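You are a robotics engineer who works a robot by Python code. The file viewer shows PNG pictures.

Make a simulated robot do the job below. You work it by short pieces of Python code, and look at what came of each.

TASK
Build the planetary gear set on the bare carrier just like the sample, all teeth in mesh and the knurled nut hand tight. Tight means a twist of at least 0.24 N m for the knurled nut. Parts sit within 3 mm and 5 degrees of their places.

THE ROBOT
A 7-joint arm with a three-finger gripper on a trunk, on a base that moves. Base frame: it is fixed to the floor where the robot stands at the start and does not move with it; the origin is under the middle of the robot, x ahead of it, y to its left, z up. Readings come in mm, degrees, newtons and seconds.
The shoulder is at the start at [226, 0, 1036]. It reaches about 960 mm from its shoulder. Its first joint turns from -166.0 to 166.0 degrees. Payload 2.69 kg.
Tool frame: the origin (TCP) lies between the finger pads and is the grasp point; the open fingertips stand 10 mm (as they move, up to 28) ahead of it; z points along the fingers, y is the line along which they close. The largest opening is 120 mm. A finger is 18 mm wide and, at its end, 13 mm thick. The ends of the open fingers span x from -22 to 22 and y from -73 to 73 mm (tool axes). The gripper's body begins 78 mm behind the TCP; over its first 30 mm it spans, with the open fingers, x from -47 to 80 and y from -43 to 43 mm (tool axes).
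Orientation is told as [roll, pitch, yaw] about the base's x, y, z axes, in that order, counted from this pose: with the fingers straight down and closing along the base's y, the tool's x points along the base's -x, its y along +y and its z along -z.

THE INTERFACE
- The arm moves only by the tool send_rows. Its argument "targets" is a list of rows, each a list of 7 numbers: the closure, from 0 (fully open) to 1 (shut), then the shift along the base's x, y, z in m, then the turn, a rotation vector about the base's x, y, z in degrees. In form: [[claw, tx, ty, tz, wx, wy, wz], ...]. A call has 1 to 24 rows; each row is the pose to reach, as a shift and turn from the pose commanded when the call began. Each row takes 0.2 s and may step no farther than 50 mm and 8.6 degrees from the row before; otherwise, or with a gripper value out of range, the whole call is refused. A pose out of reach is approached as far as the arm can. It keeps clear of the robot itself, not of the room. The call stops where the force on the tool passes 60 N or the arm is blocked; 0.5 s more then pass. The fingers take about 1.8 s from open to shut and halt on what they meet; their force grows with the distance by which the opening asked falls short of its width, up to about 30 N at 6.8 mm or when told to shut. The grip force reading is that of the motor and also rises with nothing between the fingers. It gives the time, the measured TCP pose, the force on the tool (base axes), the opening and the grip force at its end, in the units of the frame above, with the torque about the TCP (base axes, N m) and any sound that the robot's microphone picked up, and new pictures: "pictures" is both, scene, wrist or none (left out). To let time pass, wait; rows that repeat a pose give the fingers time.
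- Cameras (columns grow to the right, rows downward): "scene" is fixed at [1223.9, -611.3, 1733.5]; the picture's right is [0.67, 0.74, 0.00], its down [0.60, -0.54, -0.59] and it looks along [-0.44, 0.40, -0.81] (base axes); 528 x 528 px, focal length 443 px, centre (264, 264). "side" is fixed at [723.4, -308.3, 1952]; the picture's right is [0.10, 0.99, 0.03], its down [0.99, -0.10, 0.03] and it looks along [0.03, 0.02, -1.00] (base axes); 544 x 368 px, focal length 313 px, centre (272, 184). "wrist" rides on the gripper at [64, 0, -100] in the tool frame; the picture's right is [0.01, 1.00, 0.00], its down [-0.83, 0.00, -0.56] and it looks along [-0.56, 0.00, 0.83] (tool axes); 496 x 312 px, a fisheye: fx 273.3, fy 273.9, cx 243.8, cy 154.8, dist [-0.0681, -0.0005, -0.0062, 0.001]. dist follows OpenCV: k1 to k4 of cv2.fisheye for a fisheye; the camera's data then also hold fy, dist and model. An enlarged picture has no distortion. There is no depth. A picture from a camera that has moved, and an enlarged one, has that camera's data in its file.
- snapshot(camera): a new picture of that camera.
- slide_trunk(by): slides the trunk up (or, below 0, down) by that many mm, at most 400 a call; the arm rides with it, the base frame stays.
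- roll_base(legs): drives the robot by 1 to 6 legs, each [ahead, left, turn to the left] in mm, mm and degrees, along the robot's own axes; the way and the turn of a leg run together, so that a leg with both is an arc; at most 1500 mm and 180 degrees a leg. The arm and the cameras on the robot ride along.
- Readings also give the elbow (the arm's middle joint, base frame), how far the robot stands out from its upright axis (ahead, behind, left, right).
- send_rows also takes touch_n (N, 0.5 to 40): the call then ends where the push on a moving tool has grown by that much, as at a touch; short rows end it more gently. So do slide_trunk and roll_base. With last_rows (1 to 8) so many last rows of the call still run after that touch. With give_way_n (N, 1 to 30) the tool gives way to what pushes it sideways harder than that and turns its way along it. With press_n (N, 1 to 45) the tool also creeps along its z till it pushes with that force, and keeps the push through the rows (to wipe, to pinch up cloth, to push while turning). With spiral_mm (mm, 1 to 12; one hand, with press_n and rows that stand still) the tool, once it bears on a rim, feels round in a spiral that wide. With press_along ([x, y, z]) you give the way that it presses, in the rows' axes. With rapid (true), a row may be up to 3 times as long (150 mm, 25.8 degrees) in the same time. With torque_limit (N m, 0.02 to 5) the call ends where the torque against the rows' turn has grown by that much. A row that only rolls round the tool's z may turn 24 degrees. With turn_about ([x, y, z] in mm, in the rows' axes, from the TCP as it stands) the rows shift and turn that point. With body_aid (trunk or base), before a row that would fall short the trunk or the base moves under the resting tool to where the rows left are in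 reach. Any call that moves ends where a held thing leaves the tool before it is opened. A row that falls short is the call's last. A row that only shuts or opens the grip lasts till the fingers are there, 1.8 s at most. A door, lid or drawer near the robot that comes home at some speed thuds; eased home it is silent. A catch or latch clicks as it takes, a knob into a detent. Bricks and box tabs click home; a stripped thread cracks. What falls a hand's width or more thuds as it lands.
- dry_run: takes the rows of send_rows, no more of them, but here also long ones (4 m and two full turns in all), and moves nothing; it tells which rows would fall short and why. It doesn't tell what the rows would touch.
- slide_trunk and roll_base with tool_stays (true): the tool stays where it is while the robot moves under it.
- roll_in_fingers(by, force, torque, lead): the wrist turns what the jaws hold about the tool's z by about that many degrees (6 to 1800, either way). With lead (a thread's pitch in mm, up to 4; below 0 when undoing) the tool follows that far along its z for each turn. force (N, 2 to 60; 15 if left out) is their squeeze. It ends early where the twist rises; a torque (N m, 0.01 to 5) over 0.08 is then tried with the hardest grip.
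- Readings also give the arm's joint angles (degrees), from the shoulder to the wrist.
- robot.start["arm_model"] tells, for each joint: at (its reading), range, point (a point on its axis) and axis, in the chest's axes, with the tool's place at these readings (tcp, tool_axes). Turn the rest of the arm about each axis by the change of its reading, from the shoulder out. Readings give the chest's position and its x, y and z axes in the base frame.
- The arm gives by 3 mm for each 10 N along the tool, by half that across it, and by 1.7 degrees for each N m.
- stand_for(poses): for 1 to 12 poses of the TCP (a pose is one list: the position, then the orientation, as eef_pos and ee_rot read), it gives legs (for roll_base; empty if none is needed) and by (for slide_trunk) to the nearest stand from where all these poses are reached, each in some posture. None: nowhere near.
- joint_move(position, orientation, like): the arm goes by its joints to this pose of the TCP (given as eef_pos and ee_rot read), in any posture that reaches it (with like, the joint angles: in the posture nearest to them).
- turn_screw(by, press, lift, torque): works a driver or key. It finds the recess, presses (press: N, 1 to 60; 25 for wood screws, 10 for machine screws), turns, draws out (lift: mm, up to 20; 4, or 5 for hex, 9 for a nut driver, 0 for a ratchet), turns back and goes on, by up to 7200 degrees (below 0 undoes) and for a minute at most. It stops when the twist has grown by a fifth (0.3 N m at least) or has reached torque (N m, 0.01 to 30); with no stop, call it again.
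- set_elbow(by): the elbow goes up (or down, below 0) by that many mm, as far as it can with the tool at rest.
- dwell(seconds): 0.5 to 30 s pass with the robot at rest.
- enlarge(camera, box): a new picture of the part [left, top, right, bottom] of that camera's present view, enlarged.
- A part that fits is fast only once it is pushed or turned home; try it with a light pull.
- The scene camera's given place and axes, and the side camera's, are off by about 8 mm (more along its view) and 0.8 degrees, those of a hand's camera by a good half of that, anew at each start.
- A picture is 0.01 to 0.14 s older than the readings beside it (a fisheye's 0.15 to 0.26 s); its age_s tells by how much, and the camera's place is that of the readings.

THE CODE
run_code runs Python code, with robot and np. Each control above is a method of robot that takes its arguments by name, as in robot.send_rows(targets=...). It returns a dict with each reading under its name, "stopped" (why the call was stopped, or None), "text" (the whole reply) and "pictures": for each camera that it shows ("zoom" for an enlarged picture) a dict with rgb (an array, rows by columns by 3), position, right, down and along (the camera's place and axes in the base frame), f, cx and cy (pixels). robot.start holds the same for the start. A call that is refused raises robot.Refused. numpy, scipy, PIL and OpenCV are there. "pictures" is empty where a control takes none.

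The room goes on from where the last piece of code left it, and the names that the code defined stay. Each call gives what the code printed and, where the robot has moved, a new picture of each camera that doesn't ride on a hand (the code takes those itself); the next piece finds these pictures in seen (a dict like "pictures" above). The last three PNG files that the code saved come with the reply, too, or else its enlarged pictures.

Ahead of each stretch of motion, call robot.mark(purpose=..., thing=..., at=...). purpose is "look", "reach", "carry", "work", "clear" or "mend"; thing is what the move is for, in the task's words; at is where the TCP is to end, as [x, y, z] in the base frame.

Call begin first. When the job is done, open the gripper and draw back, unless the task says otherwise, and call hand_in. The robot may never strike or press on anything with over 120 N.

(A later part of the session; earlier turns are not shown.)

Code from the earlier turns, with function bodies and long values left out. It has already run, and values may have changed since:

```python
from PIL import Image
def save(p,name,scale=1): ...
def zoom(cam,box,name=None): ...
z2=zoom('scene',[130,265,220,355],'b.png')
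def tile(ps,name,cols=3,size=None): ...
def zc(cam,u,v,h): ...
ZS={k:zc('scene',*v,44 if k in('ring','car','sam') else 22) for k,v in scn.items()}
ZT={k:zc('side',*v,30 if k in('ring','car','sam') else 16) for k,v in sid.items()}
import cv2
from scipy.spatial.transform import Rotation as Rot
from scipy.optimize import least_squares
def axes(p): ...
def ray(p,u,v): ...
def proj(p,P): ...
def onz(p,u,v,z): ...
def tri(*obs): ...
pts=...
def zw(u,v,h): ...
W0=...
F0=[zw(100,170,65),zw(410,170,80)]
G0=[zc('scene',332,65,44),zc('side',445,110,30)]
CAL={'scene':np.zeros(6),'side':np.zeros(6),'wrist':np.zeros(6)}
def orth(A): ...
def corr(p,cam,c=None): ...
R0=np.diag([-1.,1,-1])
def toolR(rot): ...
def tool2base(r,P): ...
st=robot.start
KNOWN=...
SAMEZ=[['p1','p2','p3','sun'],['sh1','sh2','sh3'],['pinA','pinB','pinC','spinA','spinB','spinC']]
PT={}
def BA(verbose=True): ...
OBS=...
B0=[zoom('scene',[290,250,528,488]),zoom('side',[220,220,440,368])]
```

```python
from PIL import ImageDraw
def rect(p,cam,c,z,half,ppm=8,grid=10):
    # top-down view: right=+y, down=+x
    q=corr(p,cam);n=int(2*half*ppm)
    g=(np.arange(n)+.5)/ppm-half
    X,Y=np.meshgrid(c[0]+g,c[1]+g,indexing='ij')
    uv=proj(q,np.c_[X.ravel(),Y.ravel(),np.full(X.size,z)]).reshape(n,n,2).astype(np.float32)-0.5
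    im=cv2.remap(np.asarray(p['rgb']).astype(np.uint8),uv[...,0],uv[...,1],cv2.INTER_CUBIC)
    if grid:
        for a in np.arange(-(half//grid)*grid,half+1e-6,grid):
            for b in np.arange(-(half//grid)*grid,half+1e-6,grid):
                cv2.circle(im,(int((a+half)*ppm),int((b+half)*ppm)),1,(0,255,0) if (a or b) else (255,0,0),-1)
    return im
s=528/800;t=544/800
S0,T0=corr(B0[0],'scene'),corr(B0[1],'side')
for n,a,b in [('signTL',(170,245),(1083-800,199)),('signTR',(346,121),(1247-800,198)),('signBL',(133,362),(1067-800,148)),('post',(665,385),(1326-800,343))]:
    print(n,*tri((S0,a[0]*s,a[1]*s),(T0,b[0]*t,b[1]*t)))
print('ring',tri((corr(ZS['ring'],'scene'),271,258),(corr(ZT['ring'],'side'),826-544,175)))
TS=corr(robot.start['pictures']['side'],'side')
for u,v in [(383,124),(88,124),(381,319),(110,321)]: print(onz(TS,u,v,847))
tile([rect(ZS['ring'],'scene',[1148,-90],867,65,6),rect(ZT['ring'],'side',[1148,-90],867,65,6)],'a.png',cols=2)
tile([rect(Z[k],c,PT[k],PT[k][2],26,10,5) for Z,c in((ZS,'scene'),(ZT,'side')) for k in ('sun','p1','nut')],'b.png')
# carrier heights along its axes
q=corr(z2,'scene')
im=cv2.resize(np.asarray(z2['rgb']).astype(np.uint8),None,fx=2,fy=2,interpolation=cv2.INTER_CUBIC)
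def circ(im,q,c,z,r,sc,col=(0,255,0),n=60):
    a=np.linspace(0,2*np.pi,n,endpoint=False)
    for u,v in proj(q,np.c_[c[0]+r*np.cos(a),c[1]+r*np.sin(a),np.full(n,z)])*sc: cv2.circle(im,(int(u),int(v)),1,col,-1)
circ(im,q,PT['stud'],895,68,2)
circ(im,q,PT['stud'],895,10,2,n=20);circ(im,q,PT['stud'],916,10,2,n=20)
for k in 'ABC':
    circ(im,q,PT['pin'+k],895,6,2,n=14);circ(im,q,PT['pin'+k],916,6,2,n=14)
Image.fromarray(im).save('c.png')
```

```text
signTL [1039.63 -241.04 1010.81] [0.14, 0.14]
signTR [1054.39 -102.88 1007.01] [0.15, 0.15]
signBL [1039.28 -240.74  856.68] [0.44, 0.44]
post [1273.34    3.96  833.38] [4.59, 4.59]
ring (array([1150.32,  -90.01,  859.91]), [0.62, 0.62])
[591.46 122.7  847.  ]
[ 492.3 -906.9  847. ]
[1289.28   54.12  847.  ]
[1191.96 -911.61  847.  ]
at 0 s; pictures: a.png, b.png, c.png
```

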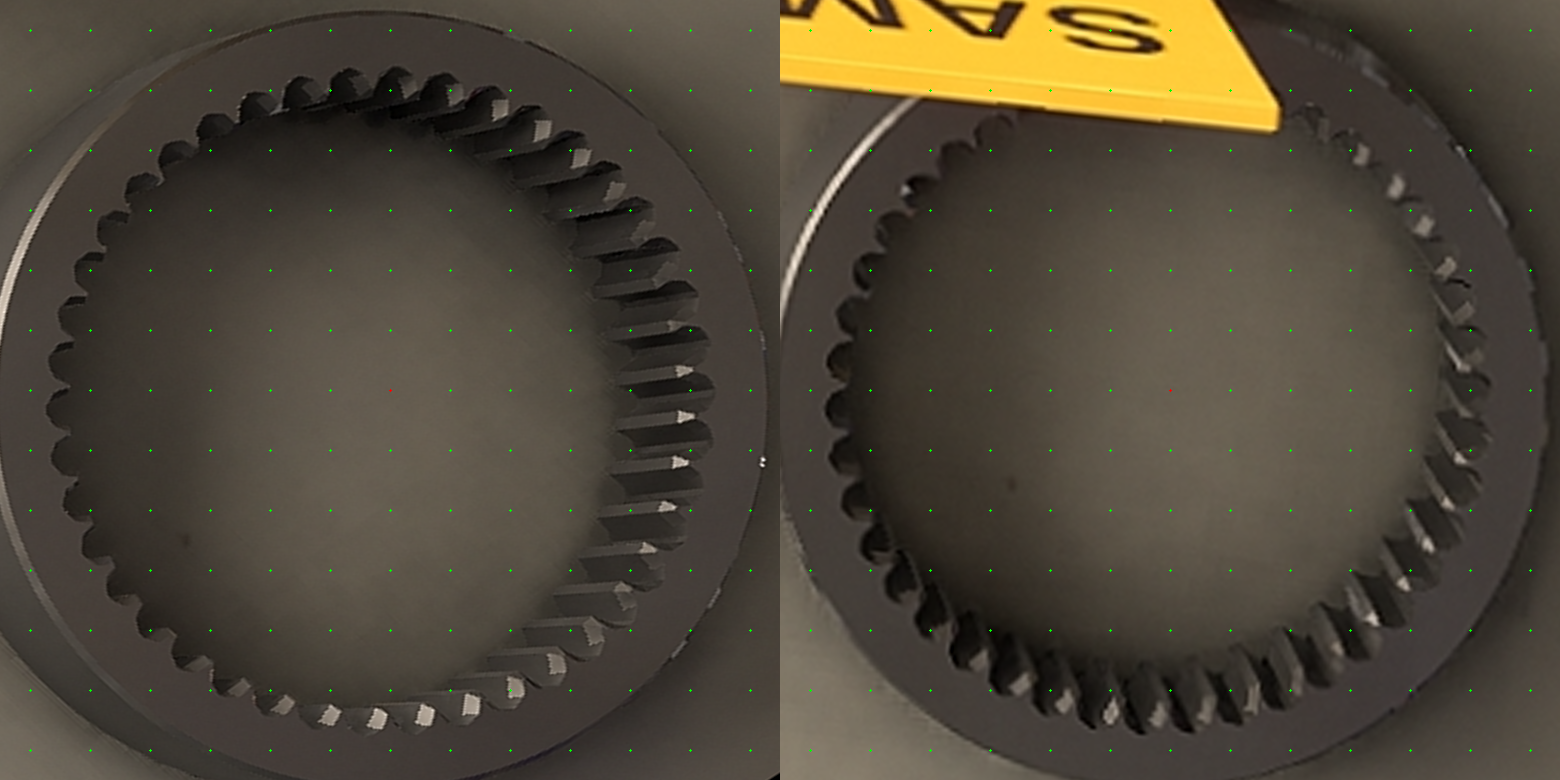

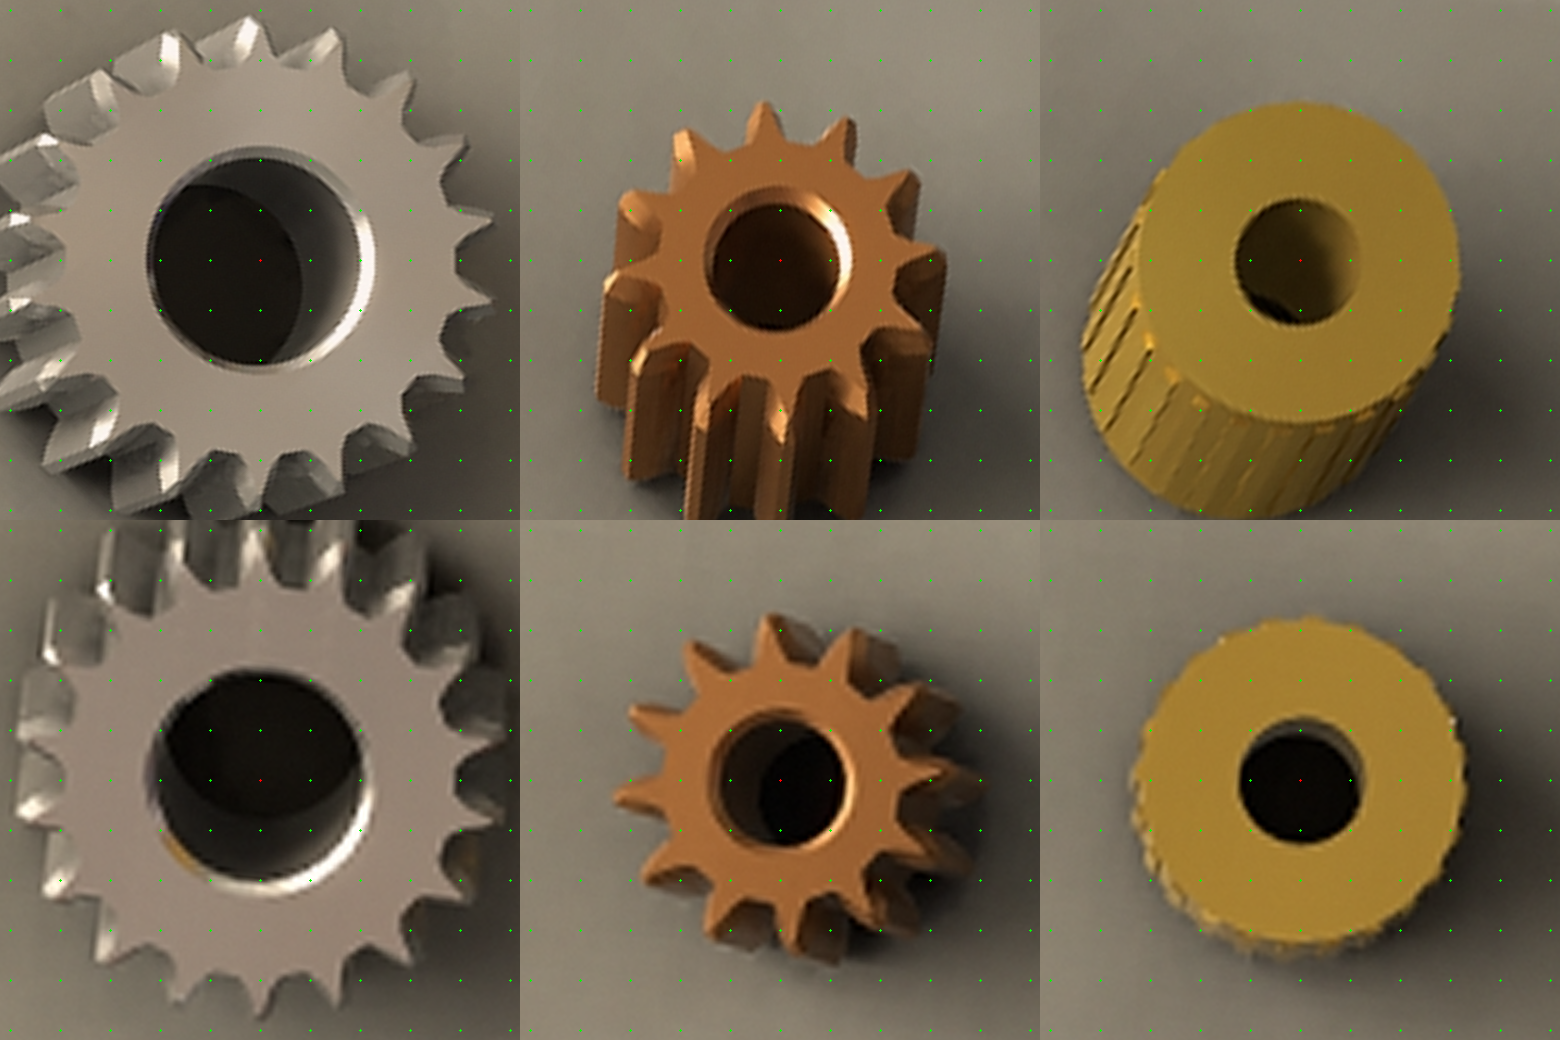

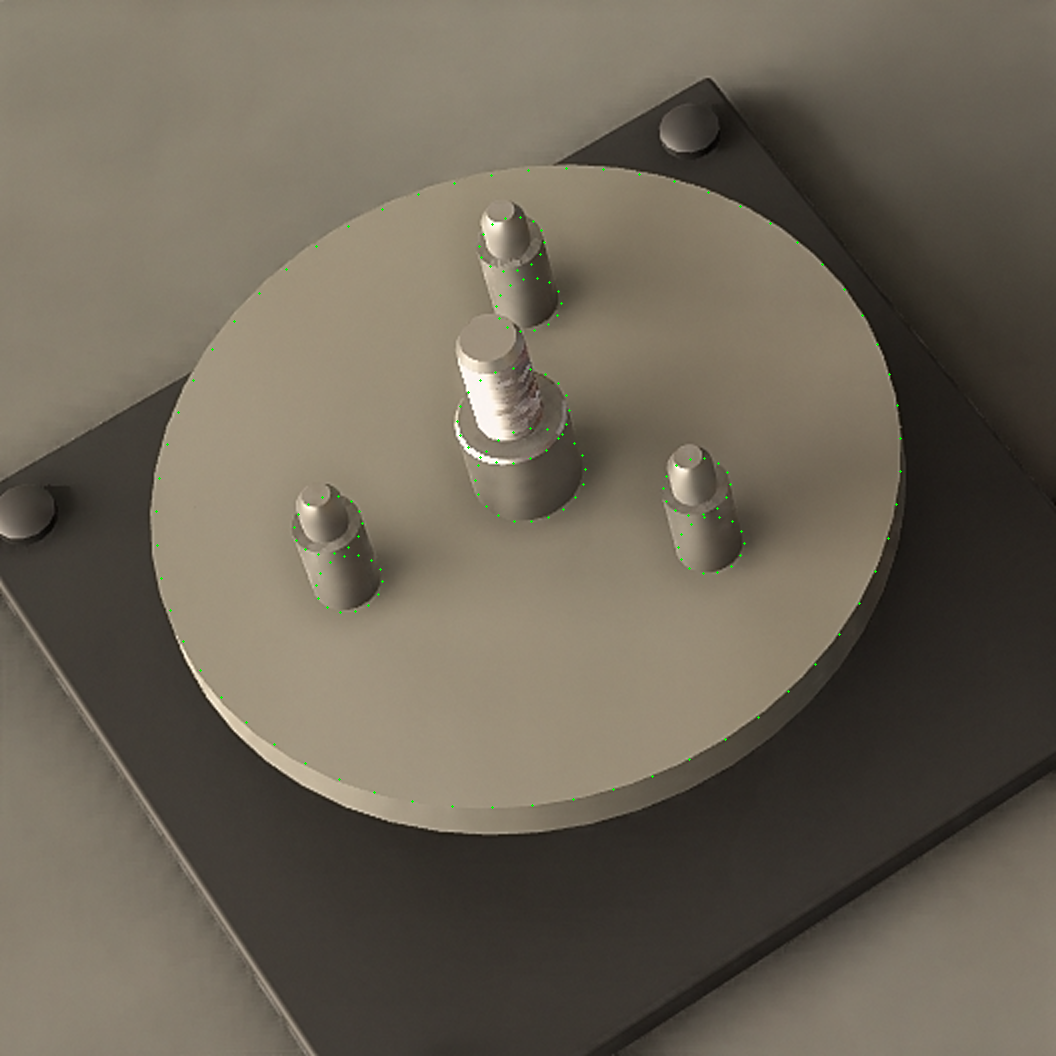

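```python
SS=corr(robot.start['pictures']['scene'],'scene')
for u,v in [(282,72),(329,67),(324,26),(278,30)]: print('foot',onz(TS,u,v,15))
print(robot.stand_for(poses=[[1140,-35,878,0,0,5],[1102,-337,878,0,0,0],[740,-412,930,0,0,0],[740,-412,1000,0,0,0],[896,-24,878,0,0,0],[640,-547,878,0,0,-90]])['text'])
print(robot.stand_for(poses=[[628,-26,878,0,0,0],[740,-412,930,0,0,0],[598,-258,878,0,0,0]])['text'])
# finger linkage from wrist picture: intersect with tool planes
def totool(r,P): return (np.array(P)-np.array(r['eef_pos']))@toolR(r['ee_rot'])
def ontool(p,cam,r,u,v,ax,val):
    o,d=ray(corr(p,cam),u,v);o=totool(r,o);d=d@toolR(r['ee_rot']);return o+d*(val-o[ax])/d[ax]
print('knuckle',ontool(F0[0],'wrist',st,238,260,0,11),ontool(F0[1],'wrist',st,783-496,220,0,11),ontool(G0[0],'scene',st,155,382,0,-11),ontool(G0[0],'scene',st,431,255,0,-11))
print('pivot',ontool(F0[1],'wrist',st,728-496,372,0,10))
tile([zoom('side',[250,0,450,135]),zoom('scene',[0,0,230,230])],'a.png',cols=2,size=800)
# heights of loose parts
ims=[]
for k,r,hs in(('nut',16.2,(14,16)),('sun',10.3,(20,22)),('spider',13,(12,))):
    q=corr(ZS[k],'scene');im=cv2.resize(np.asarray(ZS[k]['rgb']).astype(np.uint8),None,fx=2,fy=2,interpolation=cv2.INTER_CUBIC)
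    circ(im,q,PT[k],PT[k][2],r,2)
    for h,c in zip(hs,[(255,0,0),(0,255,255)]): circ(im,q,PT[k],PT[k][2]-h,r,2,c)
    ims.append(im[280:780,280:780])
tile(ims,'b.png')
```

```text
foot [ 114.12 -147.87   15.  ]
foot [110.69 143.09  15.  ]
foot [-139.23  135.59   15.  ]
foot [-140.68 -147.39   15.  ]
legs: [[375.0, -225.0, 0.0], [0.0, 0.0, 15.0]]
by: 0.0
legs: [[75.0, -75.0, 0.0]]
by: 0.0
knuckle [ 11.   -70.48 -42.45] [ 11.    93.92 -23.77] [-11.   -75.36 -41.12] [-11.    90.87 -28.39]
pivot [ 10.    41.96 -73.69]
at 0 s; pictures: scene, side, a.png, b.png
```

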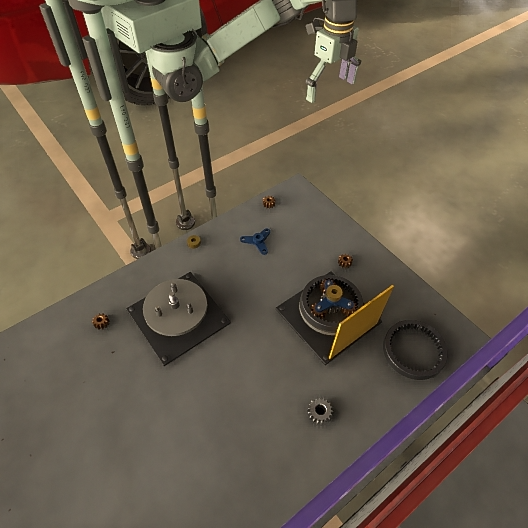

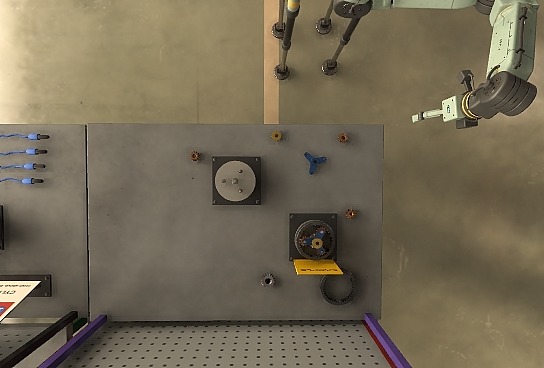

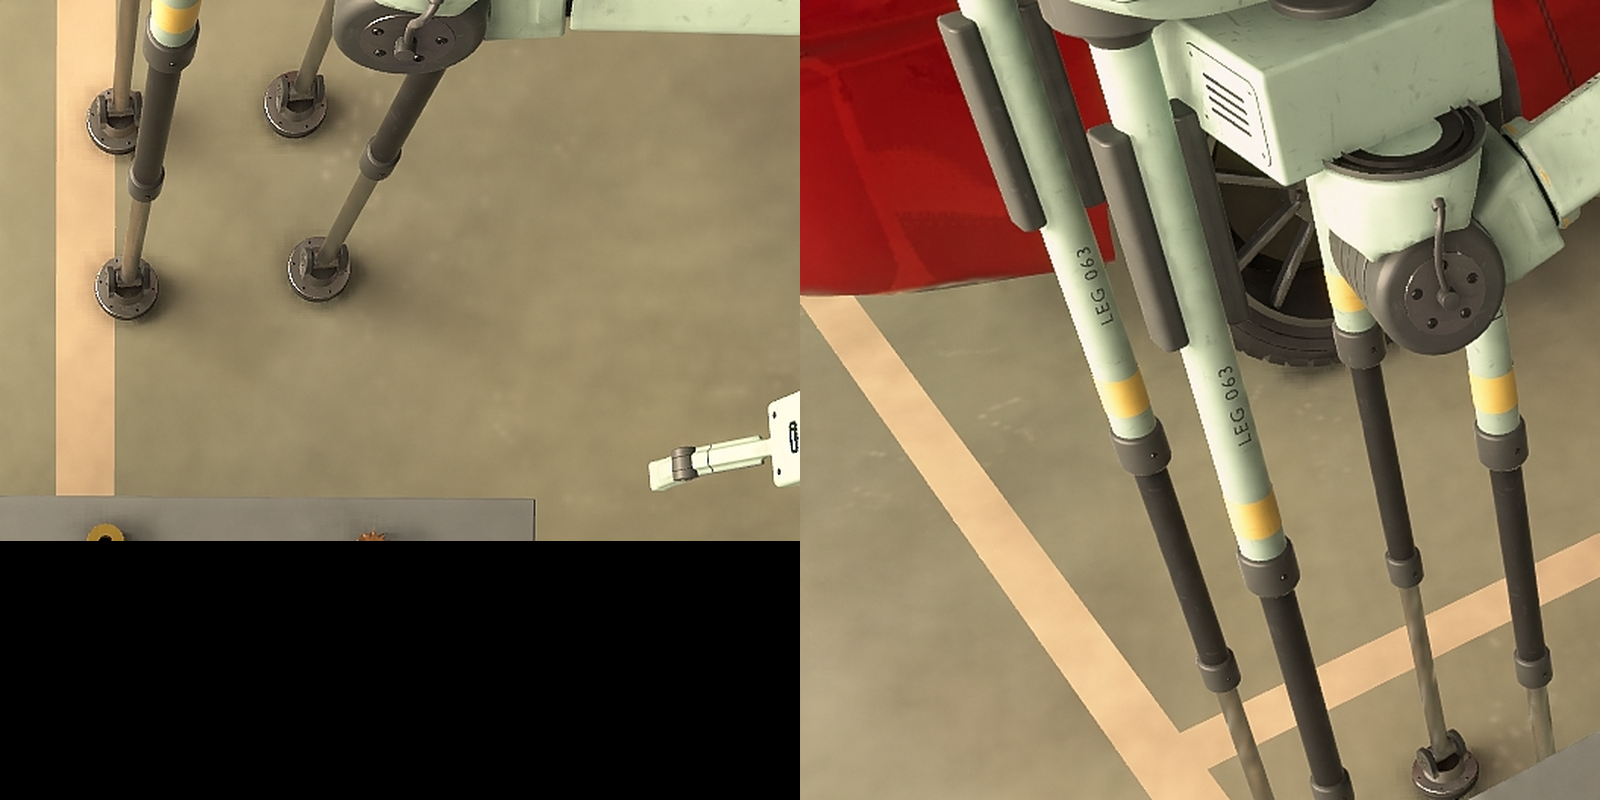

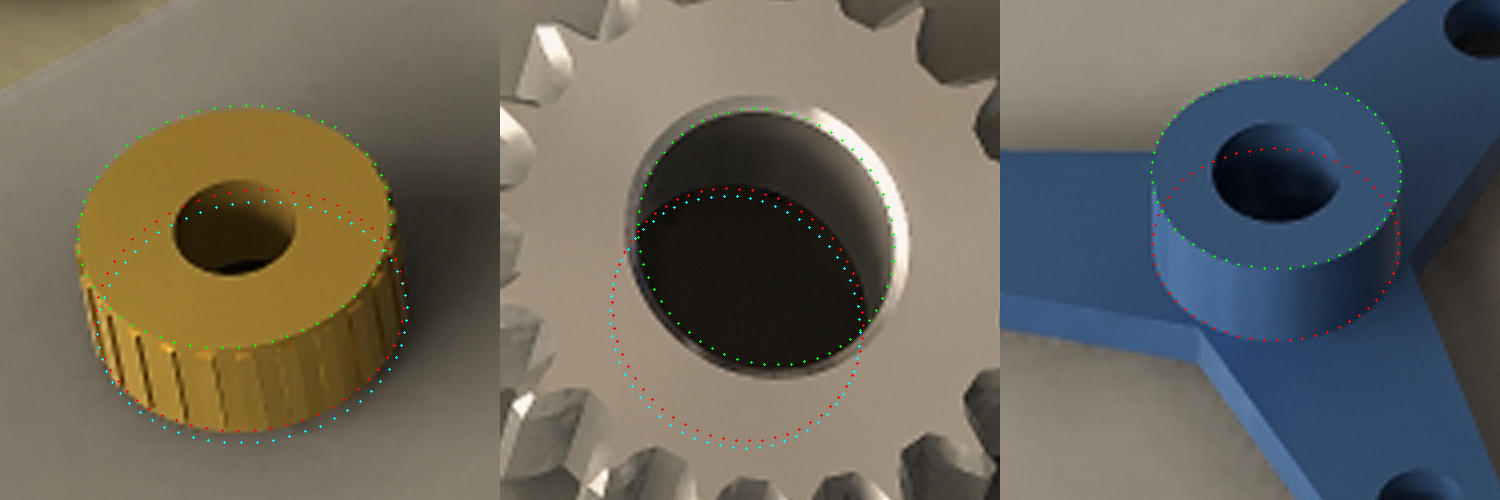

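```python
from scipy.ndimage import gaussian_filter, map_coordinates
from scipy.optimize import minimize
def outline(kind,par=None):
    # points and normals of the top face in the part's frame (tooth at angle 0)
    N,rb,r0,w0,r1,w1=par if par is not None else GEAR[kind]
    P=[];Nn=[]
    for a in np.linspace(0,2*np.pi,72,endpoint=False):
        P.append([rb*np.cos(a),rb*np.sin(a)]);Nn.append([np.cos(a),np.sin(a)])
    for i in range(int(N)):
        a=2*np.pi*i/N;R=np.array([[np.cos(a),-np.sin(a)],[np.sin(a),np.cos(a)]])
        for sg in(-1,1):
            A=np.array([r0,sg*w0]);B=np.array([r1,sg*w1]);t=(B-A)/np.linalg.norm(B-A);n=np.array([-t[1],t[0]])*sg
            for s in np.linspace(.1,.9,5): P.append(R@(A+s*(B-A)));Nn.append(R@n)
    return np.c_[np.array(P),np.zeros(len(P))],np.c_[np.array(Nn),np.zeros(len(P))]
GEAR={'planet':[12,7.4,12.0,1.8,15.2,0.45],'sun':[18,11.4,19.7,1.9,22.8,0.3]}
def prep(p,s): return gaussian_filter(np.sqrt(np.asarray(p['rgb']).astype(float)),(s,s,0))
def samp(im,uv): return np.stack([map_coordinates(im[...,c],[uv[:,1]-.5,uv[:,0]-.5],order=1,mode='nearest') for c in range(3)],1)
def escore(views,P,Nn,d=0.25):
    s=0
    for q,im in views:
        g=np.linalg.norm(samp(im,proj(q,P+d*Nn))-samp(im,proj(q,P-d*Nn)),axis=1)
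        s+=np.mean(np.sqrt(g+0.05))
    return s/len(views)
def place(M,x):
    R=Rot.from_euler('z',x[3],degrees=True)
    if len(x)>4: R=Rot.from_rotvec(np.radians([x[4],x[5],0]))*R
    R=R.as_matrix()
    return M[0]@R.T+x[:3],M[1]@R.T
def fit(M,pics,x0,free=(0,1,3),period=None,search=0,sig=(1.5,0.8)):
    x=np.array(x0,float);free=list(free)
    for k,s in enumerate(sig):
        views=[(corr(p,c),prep(p,s)) for c,p in pics]
        d=0.4 if k==0 else 0.2
        f=lambda x:-escore(views,*place(M,x),d=d)
        if k==0 and (period or search):
            c=[]
            for a in (np.arange(-period/2,period/2,period/10) if period else [0]):
                for dx in np.arange(-search,search+.01,.5):
                    for dy in np.arange(-search,search+.01,.5):
                        y=x.copy();y[0]+=dx;y[1]+=dy;y[3]+=a;c.append((f(y),tuple(y)))
            x=np.array(min(c)[1])
        def g(v):
            y=x.copy();y[free]+=v;return f(y)
        n=len(free)
        r=minimize(g,np.zeros(n),method='Nelder-Mead',options=dict(initial_simplex=np.r_[np.zeros((1,n)),np.eye(n)*.5],xatol=.01,fatol=1e-5))
        x[free]+=r.x
    return x,-r.fun
def over(M,x,c,p,sc=2,crop=True,col=(0,255,0),pad=30):
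    im=cv2.resize(np.asarray(p['rgb']).astype(np.uint8),None,fx=sc,fy=sc,interpolation=cv2.INTER_CUBIC)
    uv=proj(corr(p,c),place(M,x)[0])*sc
    for u,v in uv: cv2.circle(im,(int(u),int(v)),1,col,-1)
    if crop:
        a=np.maximum(uv.min(0)-pad,0).astype(int);b=(uv.max(0)+pad).astype(int);im=im[a[1]:b[1],a[0]:b[0]]
    return im
MP,MS=outline('planet'),outline('sun')
ims=[];POSE={}
for k in('p1','p2','p3','sun'):
    M=MS if k=='sun' else MP
    for c,Z in(('scene',ZS),('side',ZT)):
        x,s=fit(M,[(c,Z[k])],[*PT[k],0],period=20 if k=='sun' else 30,search=.5);print(k,c,x,round(s,3))
        ims.append(over(M,x,c,Z[k]))
    POSE[k]=fit(M,[('scene',ZS[k]),('side',ZT[k])],x)[0]
tile(ims,'a.png',cols=4,size=380)
```

```text
p1 scene [ 640.14 -547.52  866.93    4.12] 1.718
p1 side [ 640.51 -547.24  866.93    4.34] 1.456
p2 scene [627.6  -26.36 866.98  -5.52] 1.389
p2 side [627.7  -26.3  866.98  -6.12] 1.283
p3 scene [896.09 -24.27 866.9  -14.84] 1.441
p3 side [896.41 -24.4  866.9  -14.81] 1.234
sun scene [1102.31 -337.39  866.95   -0.06] 1.642
sun side [1102.48 -337.45  866.95   -0.24] 1.387
at 0 s; pictures: a.png
```

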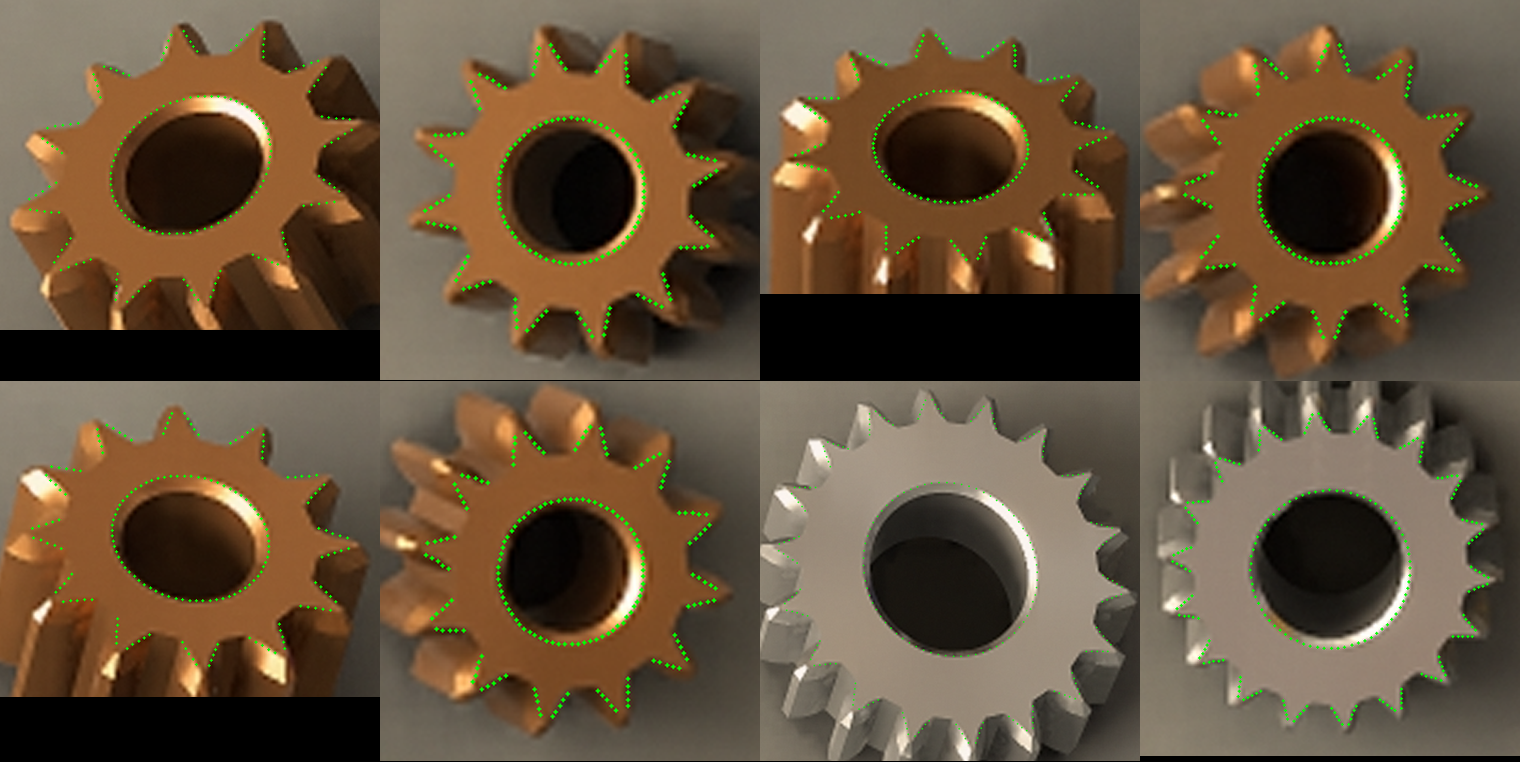

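```python
from scipy.ndimage import gaussian_filter1d
cur=robot.start;CLAW=0.0;LOG=[]
def cl(w): return float(np.clip(1-w/120,0,1))
def brief(r):
    print('t',r['time_s'],'pos',r['eef_pos'],'rot',r['ee_rot'],'F',r['force'],'T',r['ft_torque'],'w',r['width'],'g',r['gripper_force'],'stop',r['stopped'])
    ex=[l for l in r['text'].split('\n') if not l.startswith(('time_s','eef_pos','ee_rot','force:','ft_torque','width','gripper_force','trunk travel','stands out','chest axes','robot x'))]
    print('   ',' | '.join(ex))
def path_rows(wps,rot=None,claw=None,vmax=42,wmax=7.5,blend=25,cspan=(0,1),rspan=(0,1),nmin=2,frm=None):
    frm=frm or cur
    p0=np.array(frm['eef_pos'],float);W=np.vstack([p0]+[np.array(w,float) for w in wps])
    L=np.r_[0,np.cumsum(np.linalg.norm(np.diff(W,axis=0),axis=1))]+np.arange(len(W))*1e-6
    s=np.linspace(0,L[-1],401);P=np.stack([np.interp(s,L,W[:,i]) for i in range(3)],1)
    if len(wps)>1:
        E=np.vstack([2*P[0]-P[:0:-1],P,2*P[-1]-P[-2::-1]])
        P=gaussian_filter1d(E,min(blend/L[-1]*400,90),axis=0)[400:801]
    rv=np.zeros(3)
    if rot is not None:
        rv=np.degrees((Rot.from_euler('xyz',rot,degrees=True)*Rot.from_euler('xyz',frm['ee_rot'],degrees=True).inv()).as_rotvec())
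    c1=CLAW if claw is None else claw
    for n in range(nmin,80):
        t=np.linspace(0,1,n*20+1);a=min(.5,2.5/n)
        v=np.minimum(1,np.minimum(t,1-t)/a);u=np.cumsum(v);u=(u/u[-1])[20::20]
        Q=np.stack([np.interp(u,s/L[-1],P[:,i]) for i in range(3)],1)-p0
        ur=np.clip((u-rspan[0])/(rspan[1]-rspan[0]),0,1);uc=np.clip((u-cspan[0])/(cspan[1]-cspan[0]),0,1)
        if np.linalg.norm(np.diff(np.vstack([[0,0,0],Q]),axis=0),axis=1).max()<=vmax and np.diff(np.r_[0,ur]).max()*np.linalg.norm(rv)<=wmax: break
    return np.c_[CLAW+(c1-CLAW)*uc,Q/1000,np.outer(ur,rv)]
def send(rows,**kw):
    global cur,CLAW
    rows=np.array(rows,float)
    r=robot.send_rows(targets=rows.tolist(),**kw);cur=r;CLAW=float(rows[-1,0]);LOG.append(r);brief(r);return r
def go(wps,rot=None,claw=None,kw={},**k):
    rows=path_rows(wps,rot,claw,**k)
    assert len(rows)<=24,len(rows)
    return send(rows,**kw)
rows=path_rows([[627.6,-26.4,975],[627.6,-26.4,915]],[0,0,-5.7],cl(54))
print(len(rows));d=robot.dry_run(targets=rows.tolist());print(d['text'])
d2=robot.dry_run(targets=path_rows([[627.6,-26.4,975],[627.6,-26.4,878]],[0,0,-5.7],cl(54)).tolist());print(d2['text'],d2.keys())
```

```text
10
every row is in reach
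every row is in reach dict_keys(['stopped', 'text', 'every row is in reach', 'pictures'])
at 0 s; pictures: scene, side
```

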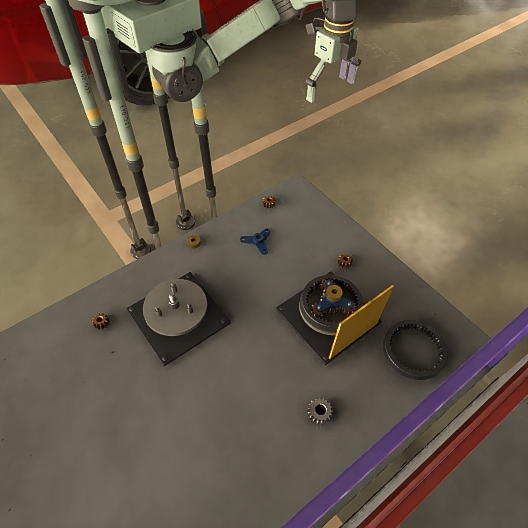

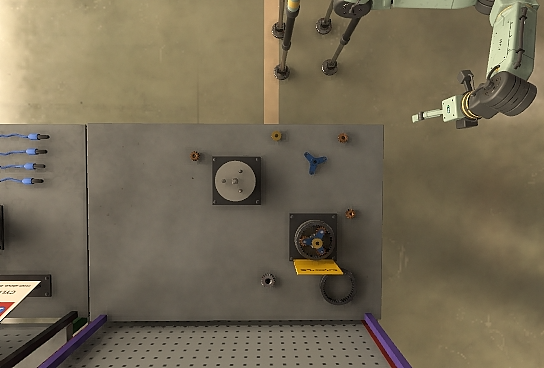

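```python
robot.mark(purpose='reach',thing='first planet gear',at=[627.6,-26.4,879])
r=send(rows)
def snap(c='wrist'):
    r=robot.snapshot(camera=c);return r['pictures'][c]
def zat(cam,P,half_mm,base=None):
    base=base or (snap('wrist') if cam=='wrist' else robot.start['pictures'][cam])
    q=corr(base,cam);u,v=proj(q,P[:3])[0];h=q['f']*half_mm/np.linalg.norm(np.array(P[:3])-q['position'])
    if cam=='wrist':
        h=min(max(h,16),155);u=min(max(u,h),496-h);v=min(max(v,h),312-h)
        return zoom('wrist',[u-h,v-h,u+h,v+h])
    return zc(cam,u,v,max(h,22 if cam=='scene' else 16))
w=snap();save(w,'a.png',2)
H1=dict(r=cur,w=zat('wrist',PT['p2'],26,w),wf=zat('wrist',tool2base(cur,[0,0,15]),45,w),s=zat('scene',tool2base(cur,[0,0,25]),60))
tile([H1['w'],H1['wf'],H1['s']],'b.png')
x,s=fit(MP,[('wrist',H1['w'])],POSE['p2'],free=(0,1,2,3),search=3);print(x,s)
Image.fromarray(over(MP,x,'wrist',H1['w'])).save('c.png')
```

```text
t 2.4 pos [626.7, -28.6, 914.0] rot [-0.1, 0.0, -5.3] F [-0.1, 0.6, 0.1] T [0.01, -0.01, 0.0] w 54.2 g 0.1 stop None
    joint angles: [-59.0, 105.5, 80.2, 120.5, -108.4, -90.2, -57.6] | elbow: [431.4, 278.3, 1139.5] | joints allow a turn about the tool's z of: [230.0, -120.0] | chest position: [125.5, -0.4, 1035.0]
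[627.44 -25.5  862.32  -5.71] 1.6227571207571974
at 2 s; pictures: scene, side, a.png, b.png, c.png
```

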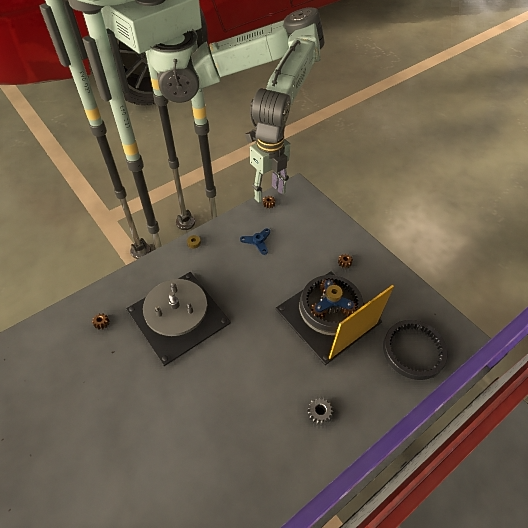

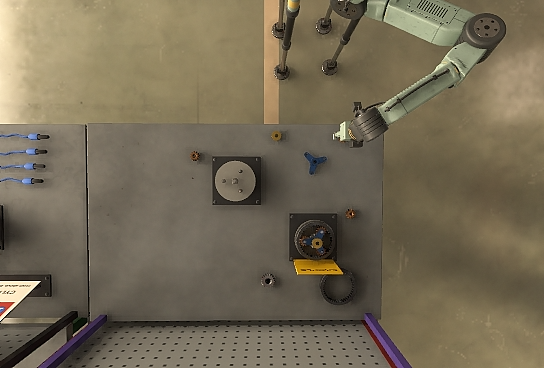

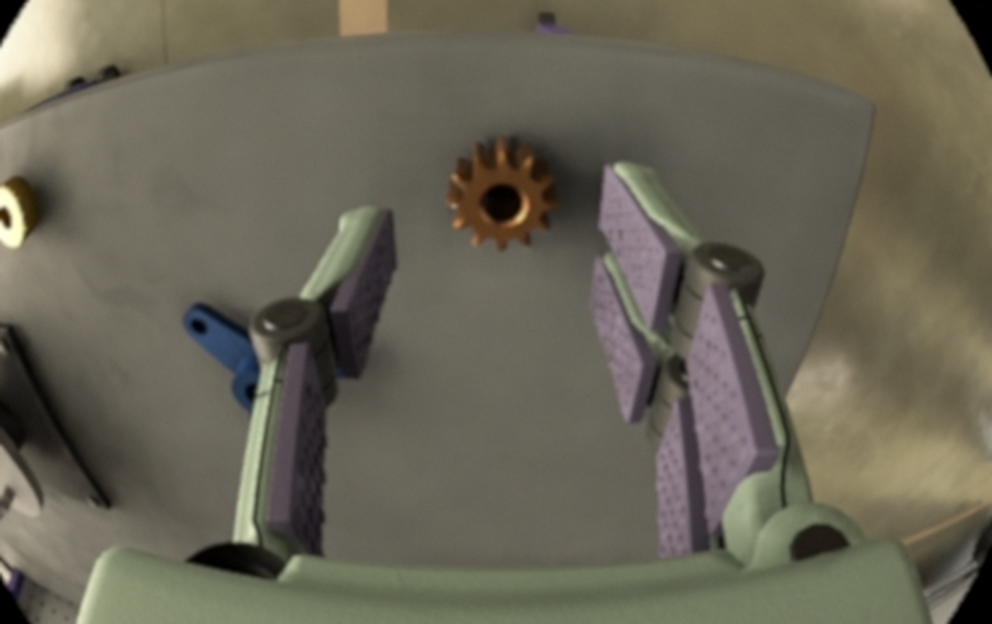

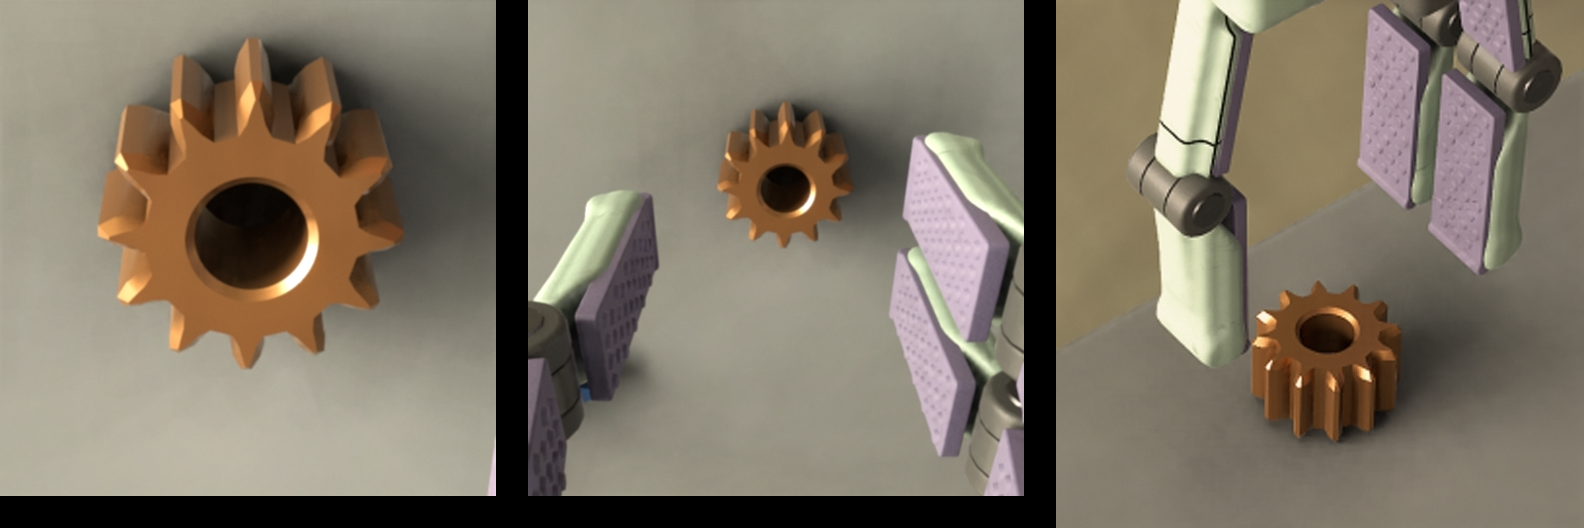

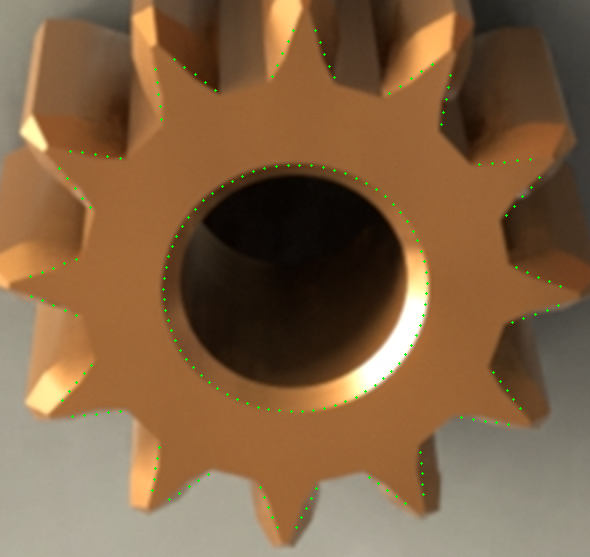

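```python
# general bundle adjustment: obs = (cam,pic,name,u,v,sigma,pose_id); names starting with 't_' are in the tool frame
POS={0:robot.start,1:H1['r']}
O2=[]
for o in OBS:
    n=o[2]; tl=n[0] in 'fg' and n[1:].isdigit()
    O2.append((o[0],o[1],('t_'+n) if tl else n,o[3],o[4],o[5],0))
    if tl: PT['t_'+n]=totool(robot.start,PT[n])
PRI={'t_'+n:(totool(robot.start,X),np.array([.4,.3,.6])) for n,(X,s) in KNOWN.items()}
def addfit(name,cam,p,x,pid,s=0.7):
    u,v=proj(corr(p,cam),x[:3])[0];O2.append((cam,p,name,u,v,s,pid))
O2=[o for o in O2 if not(o[2] in POSE and o[0]!='wrist')]
for k in POSE:
    for c,Z in(('scene',ZS),('side',ZT)):
        addfit(k,c,Z[k],fit(MS if k=='sun' else MP,[(c,Z[k])],POSE[k])[0],0,0.5)
addfit('p2','wrist',H1['w'],x,1,1.0)
for n,X,a,b in [('t_h1',[22,27.1,27],(913-528,139),(1358-1056,165)),('t_h2',[4,27.1,27],(903-528,216),(1408-1056,208)),('t_h3',[-4,27.1,27],(898-528,254),(1429-1056,229)),('t_h4',[-22,27.1,27],(890-528,315),(1481-1056,273)),('t_h5',[9,-27.1,27],(652-528,196),None),('t_h6',[-9,-27.1,27],(659-528,265),None)]:
    PRI[n]=(np.array(X,float),np.array([.4,.3,1.5]));PT[n]=np.array(X,float)
    O2.append(('wrist',H1['wf'],n,*a,1.5,1))
    if b: O2.append(('scene',H1['s'],n,*b,1.2,1))
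PE={};PSIG={}
def BA2(show=None):
    names=sorted({o[2] for o in O2});pids=sorted({o[6] for o in O2});cams=['scene','side','wrist']
    for n in names:
        if n not in PT: PT[n]=tri(*[(corr(o[1],o[0]),o[3],o[4]) for o in O2 if o[2]==n])[0]
    x0=np.r_[np.concatenate([CAL[c] for c in cams]),np.concatenate([PT[n] for n in names]),np.concatenate([PE.get(i,np.zeros(6)) for i in pids])]
    k0=18+3*len(names)
    def un(x): return {c:x[6*i:6*i+6] for i,c in enumerate(cams)},{n:x[18+3*i:21+3*i] for i,n in enumerate(names)},{p:x[k0+6*i:k0+6*i+6] for i,p in enumerate(pids)}
    AX={id(o[1]):orth(axes(o[1])) for o in O2};TR={p:toolR(POS[p]['ee_rot']) for p in pids}
    def res(x):
        C,P,E=un(x);r=[]
        RC={c:cv2.Rodrigues(np.radians(C[c][3:]))[0] for c in cams};RE={p:cv2.Rodrigues(np.radians(E[p][3:]))[0] for p in pids}
        for cam,p,n,u,v,s,pid in O2:
            X=P[n];t=np.array(POS[pid]['eef_pos'])
            if n.startswith('t_'):
                X=TR[pid]@X
                X=t+X if cam=='wrist' else t+E[pid][:3]+RE[pid]@X
            elif cam=='wrist': X=t+RE[pid].T@(X-t-E[pid][:3])
            c=RC[cam].T@(AX[id(p)]@(X-p['position'])-C[cam][:3])
            r+=[(p['cx']+p['f']*c[0]/c[2]-u)/s,(p['cy']+p['f']*c[1]/c[2]-v)/s]
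        for c in cams: r+=list(C[c]/((0.55 if c=='wrist' else 1)*np.array([5,5,8,.5,.5,.5])))
        for p in pids: r+=list(E[p]/PSIG.get(p,np.array([.5,.5,.5,.1,.1,.1])))
        for n,(X,s) in PRI.items():
            if n in P: r+=list((P[n]-X)/s)
        for g in SAMEZ:
            z=np.array([P[n][2] for n in g if n in P]);r+=list((z-z.mean())/0.1)
        return np.array(r)
    s=least_squares(res,x0,loss='soft_l1',f_scale=2)
    C,P,E=un(s.x);CAL.update(C);PT.update(P);PE.update(E)
    sd=un(np.sqrt(np.diag(np.linalg.inv(s.jac.T@s.jac))))
    for c in cams: print(c,CAL[c],sd[0][c])
    for n in names:
        if show is None or n in show: print(n,PT[n],sd[1][n])
    for p in pids: print('pose',p,PE[p])
    r=res(s.x)
    for i,o in enumerate(O2):
        if np.abs(r[2*i:2*i+2]).max()>2: print('res',o[0],o[2],o[6],r[2*i:2*i+2])
    print('cost',s.cost)
H1['sp']=zat('wrist',PT['spider'],40,w);H1['nut']=zat('wrist',PT['nut'],35,w)
tile([H1['sp'],H1['nut']],'a.png',cols=2)
BA2()
```

```text
scene [-4.43  4.64  7.18 -0.34  1.2   0.6 ] [2.62 1.41 2.7  0.05 0.11 0.12]
side [ 2.47  1.68 -3.97 -0.26 -0.55 -0.05] [2.63 1.87 2.32 0.08 0.13 0.15]
wrist [-2.39 -0.73 -2.59 -0.24  0.   -0.08] [0.43 0.42 0.58 0.13 0.15 0.14]
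b_c2 [ 671.99 -332.07  857.34] [1.21 1.13 1.15]
nut [ 595.79 -258.5   860.42] [1.01 0.96 1.  ]
p1 [ 637.85 -548.18  866.1 ] [1.64 1.55 0.74]
p2 [626.28 -26.42 866.12] [0.53 0.52 0.72]
p3 [895.27 -25.21 866.1 ] [0.85 0.88 0.73]
pinA [ 733.75 -450.87  924.94] [1.49 1.36 0.84]
pinB [ 707.29 -391.14  924.94] [1.34 1.25 0.84]
pinC [ 771.92 -397.76  924.94] [1.39 1.28 0.84]
sh1 [ 671.57 -159.13  852.54] [0.81 0.78 0.82]
sh2 [693.23 -97.7  852.54] [0.72 0.7  0.82]
sh3 [ 735.74 -147.    852.54] [0.83 0.8  0.82]
snut [ 965.57 -164.96  950.15] [1.19 1.24 1.2 ]
spider [ 700.17 -134.48  864.58] [0.79 0.76 0.9 ]
spinA [ 961.95 -202.29  924.94] [1.24 1.21 0.84]
spinB [ 935.35 -142.35  924.93] [1.11 1.11 0.84]
spinC [1000.14 -149.07  924.94] [1.23 1.24 0.84]
spot1 [1128.88   17.12  845.91] [1.34 1.44 1.11]
stud [ 737.53 -413.03  941.06] [1.44 1.29 1.19]
sun [1100.98 -339.04  866.1 ] [1.68 1.57 0.74]
t_f1 [21.91 59.89 10.25] [0.36 0.29 0.52]
t_f2 [ 4.01 59.94 10.03] [0.35 0.28 0.5 ]
t_f3 [-4.14 59.93 10.03] [0.37 0.29 0.51]
t_f4 [-22.04  59.98   9.98] [0.36 0.28 0.5 ]
t_f5 [  8.98 -60.09   9.8 ] [0.36 0.29 0.57]
t_f6 [ -8.87 -60.12   9.95] [0.38 0.3  0.55]
t_g1 [  17.93  -42.39 -127.65] [0.74 0.95 0.89]
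t_g2 [ -16.3   -42.13 -127.26] [0.74 0.99 0.9 ]
t_g3 [ 17.78 -42.76 -91.6 ] [0.72 0.91 0.89]
t_g4 [-16.07 -42.11 -91.08] [0.71 0.95 0.9 ]
t_h1 [21.85 27.08 26.7 ] [0.26 0.22 0.64]
t_h2 [ 4.27 27.34 26.91] [0.27 0.23 0.63]
t_h3 [-4.21 27.03 26.4 ] [0.28 0.22 0.62]
t_h4 [-21.79  27.43  26.86] [0.29 0.25 0.61]
t_h5 [  8.9  -27.02  26.78] [0.35 0.25 0.98]
t_h6 [ -8.87 -27.11  28.01] [0.37 0.25 0.91]
pose 0 [-0.36  0.21 -0.24  0.01 -0.01 -0.01]
pose 1 [ 0.36 -0.19  0.27 -0.01 -0.02  0.01]
cost 21.304922058820765
at 2 s; pictures: a.png
```

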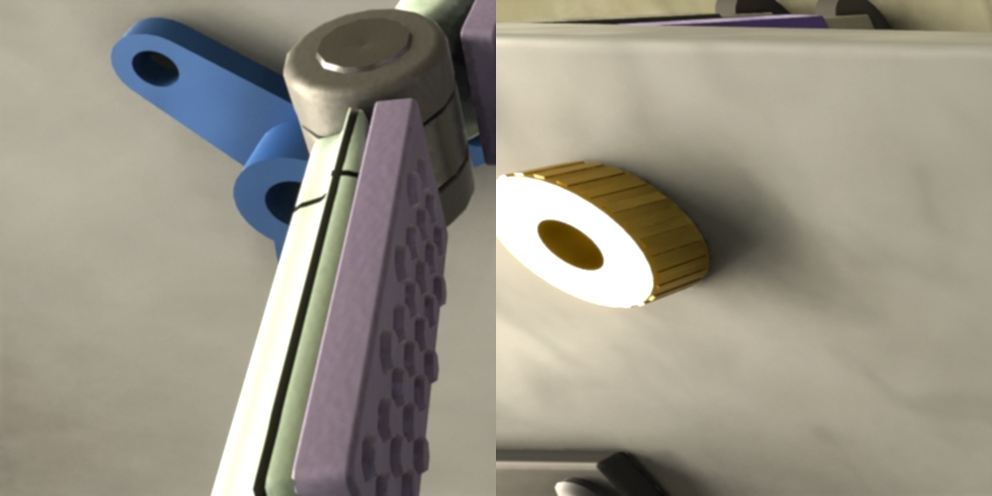

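```python
O2+=[('wrist',H1['sp'],'sh1',155,68,1.5,1),('wrist',H1['nut'],'nut',570-496,244,2,1)]
BA2(show=['p2','stud','nut','sh1'])
def refit_model(kind,p,x0):
    par=np.array(GEAR[kind],float);views=[(corr(p,'wrist'),prep(p,1.0))]
    def f(v):
        y=np.array(x0,float);y[[0,1,3]]+=v[:3];q=par.copy();q[[1,3,5]]+=v[3:]
        return -escore(views,*place(outline(kind,q),y),d=.15)
    v=np.zeros(6)
    for _ in range(2): v=minimize(f,v,method='Nelder-Mead',options=dict(initial_simplex=v+np.r_[np.zeros((1,6)),-np.eye(6)*.15],xatol=.005,fatol=1e-6)).x
    par[[1,3,5]]+=v[3:];print(v,par,f(v));return par
GEAR['planet']=refit_model('planet',H1['w'],[*PT['p2'],-5.7]);MP=outline('planet')
x,s=fit(MP,[('wrist',H1['w'])],[*PT['p2'],-5.7],free=(0,1,2,3));print(x,s)
yaw=x[3];ydir=toolR([0,0,yaw])[:,1]
g=PT['p2']-1.1*ydir;g[2]=878
robot.mark(purpose='reach',thing='first planet gear',at=g.tolist())
go([g],[0,0,yaw],cl(42),vmax=12)
w=snap();p=zat('wrist',PT['p2'],30,w);save(p,'a.png')
x,s=fit(MP,[('wrist',p)],[*PT['p2'],-5.7],free=(0,1,2,3),search=1.5);print(x,s,totool(cur,x[:3]))
H2=dict(r=cur,w=p,x=x)
```

```text
scene [-3.84  4.62  7.26 -0.35  1.18  0.58] [2.53 1.41 2.77 0.05 0.1  0.11]
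side [ 2.97  1.58 -3.81 -0.27 -0.57 -0.08] [2.63 1.85 2.38 0.08 0.13 0.14]
wrist [-2.38 -0.81 -3.07 -0.28 -0.02 -0.09] [0.44 0.42 0.55 0.12 0.15 0.14]
nut [ 595.91 -258.47  860.13] [0.95 0.98 0.94]
p2 [626.38 -26.51 866.06] [0.53 0.52 0.76]
sh1 [ 671.5  -158.82  852.01] [0.78 0.77 0.83]
stud [ 737.79 -412.94  940.92] [1.41 1.31 1.21]
pose 0 [-0.37  0.24 -0.5   0.08 -0.    0.02]
pose 1 [ 0.36 -0.22  0.54 -0.08 -0.03 -0.02]
cost 24.41459858151941
[-0.63  0.26 -0.23 -0.04 -0.33 -0.13] [12.    7.36 12.    1.47 15.2   0.32] -1.309243867844552
[625.72 -26.25 866.15  -5.95] 1.747437205830546
t 3.9 pos [627.8, -25.8, 880.1] rot [0.2, -0.2, -6.2] F [-0.5, -0.3, -1.5] T [0.0, 0.01, -0.01] w 41.8 g 0.1 stop None
    joint angles: [-58.8, 102.8, 84.2, 122.3, -103.7, -88.1, -57.8] | elbow: [438.8, 280.8, 1119.8] | joints allow a turn about the tool's z of: [230.0, -120.0] | chest position: [125.5, -0.4, 1035.0]
[626.74 -26.83 867.21  -6.04] 1.5734832071734342 [ 0.99 -1.19 12.89]
at 4 s; pictures: scene, side, a.png
```

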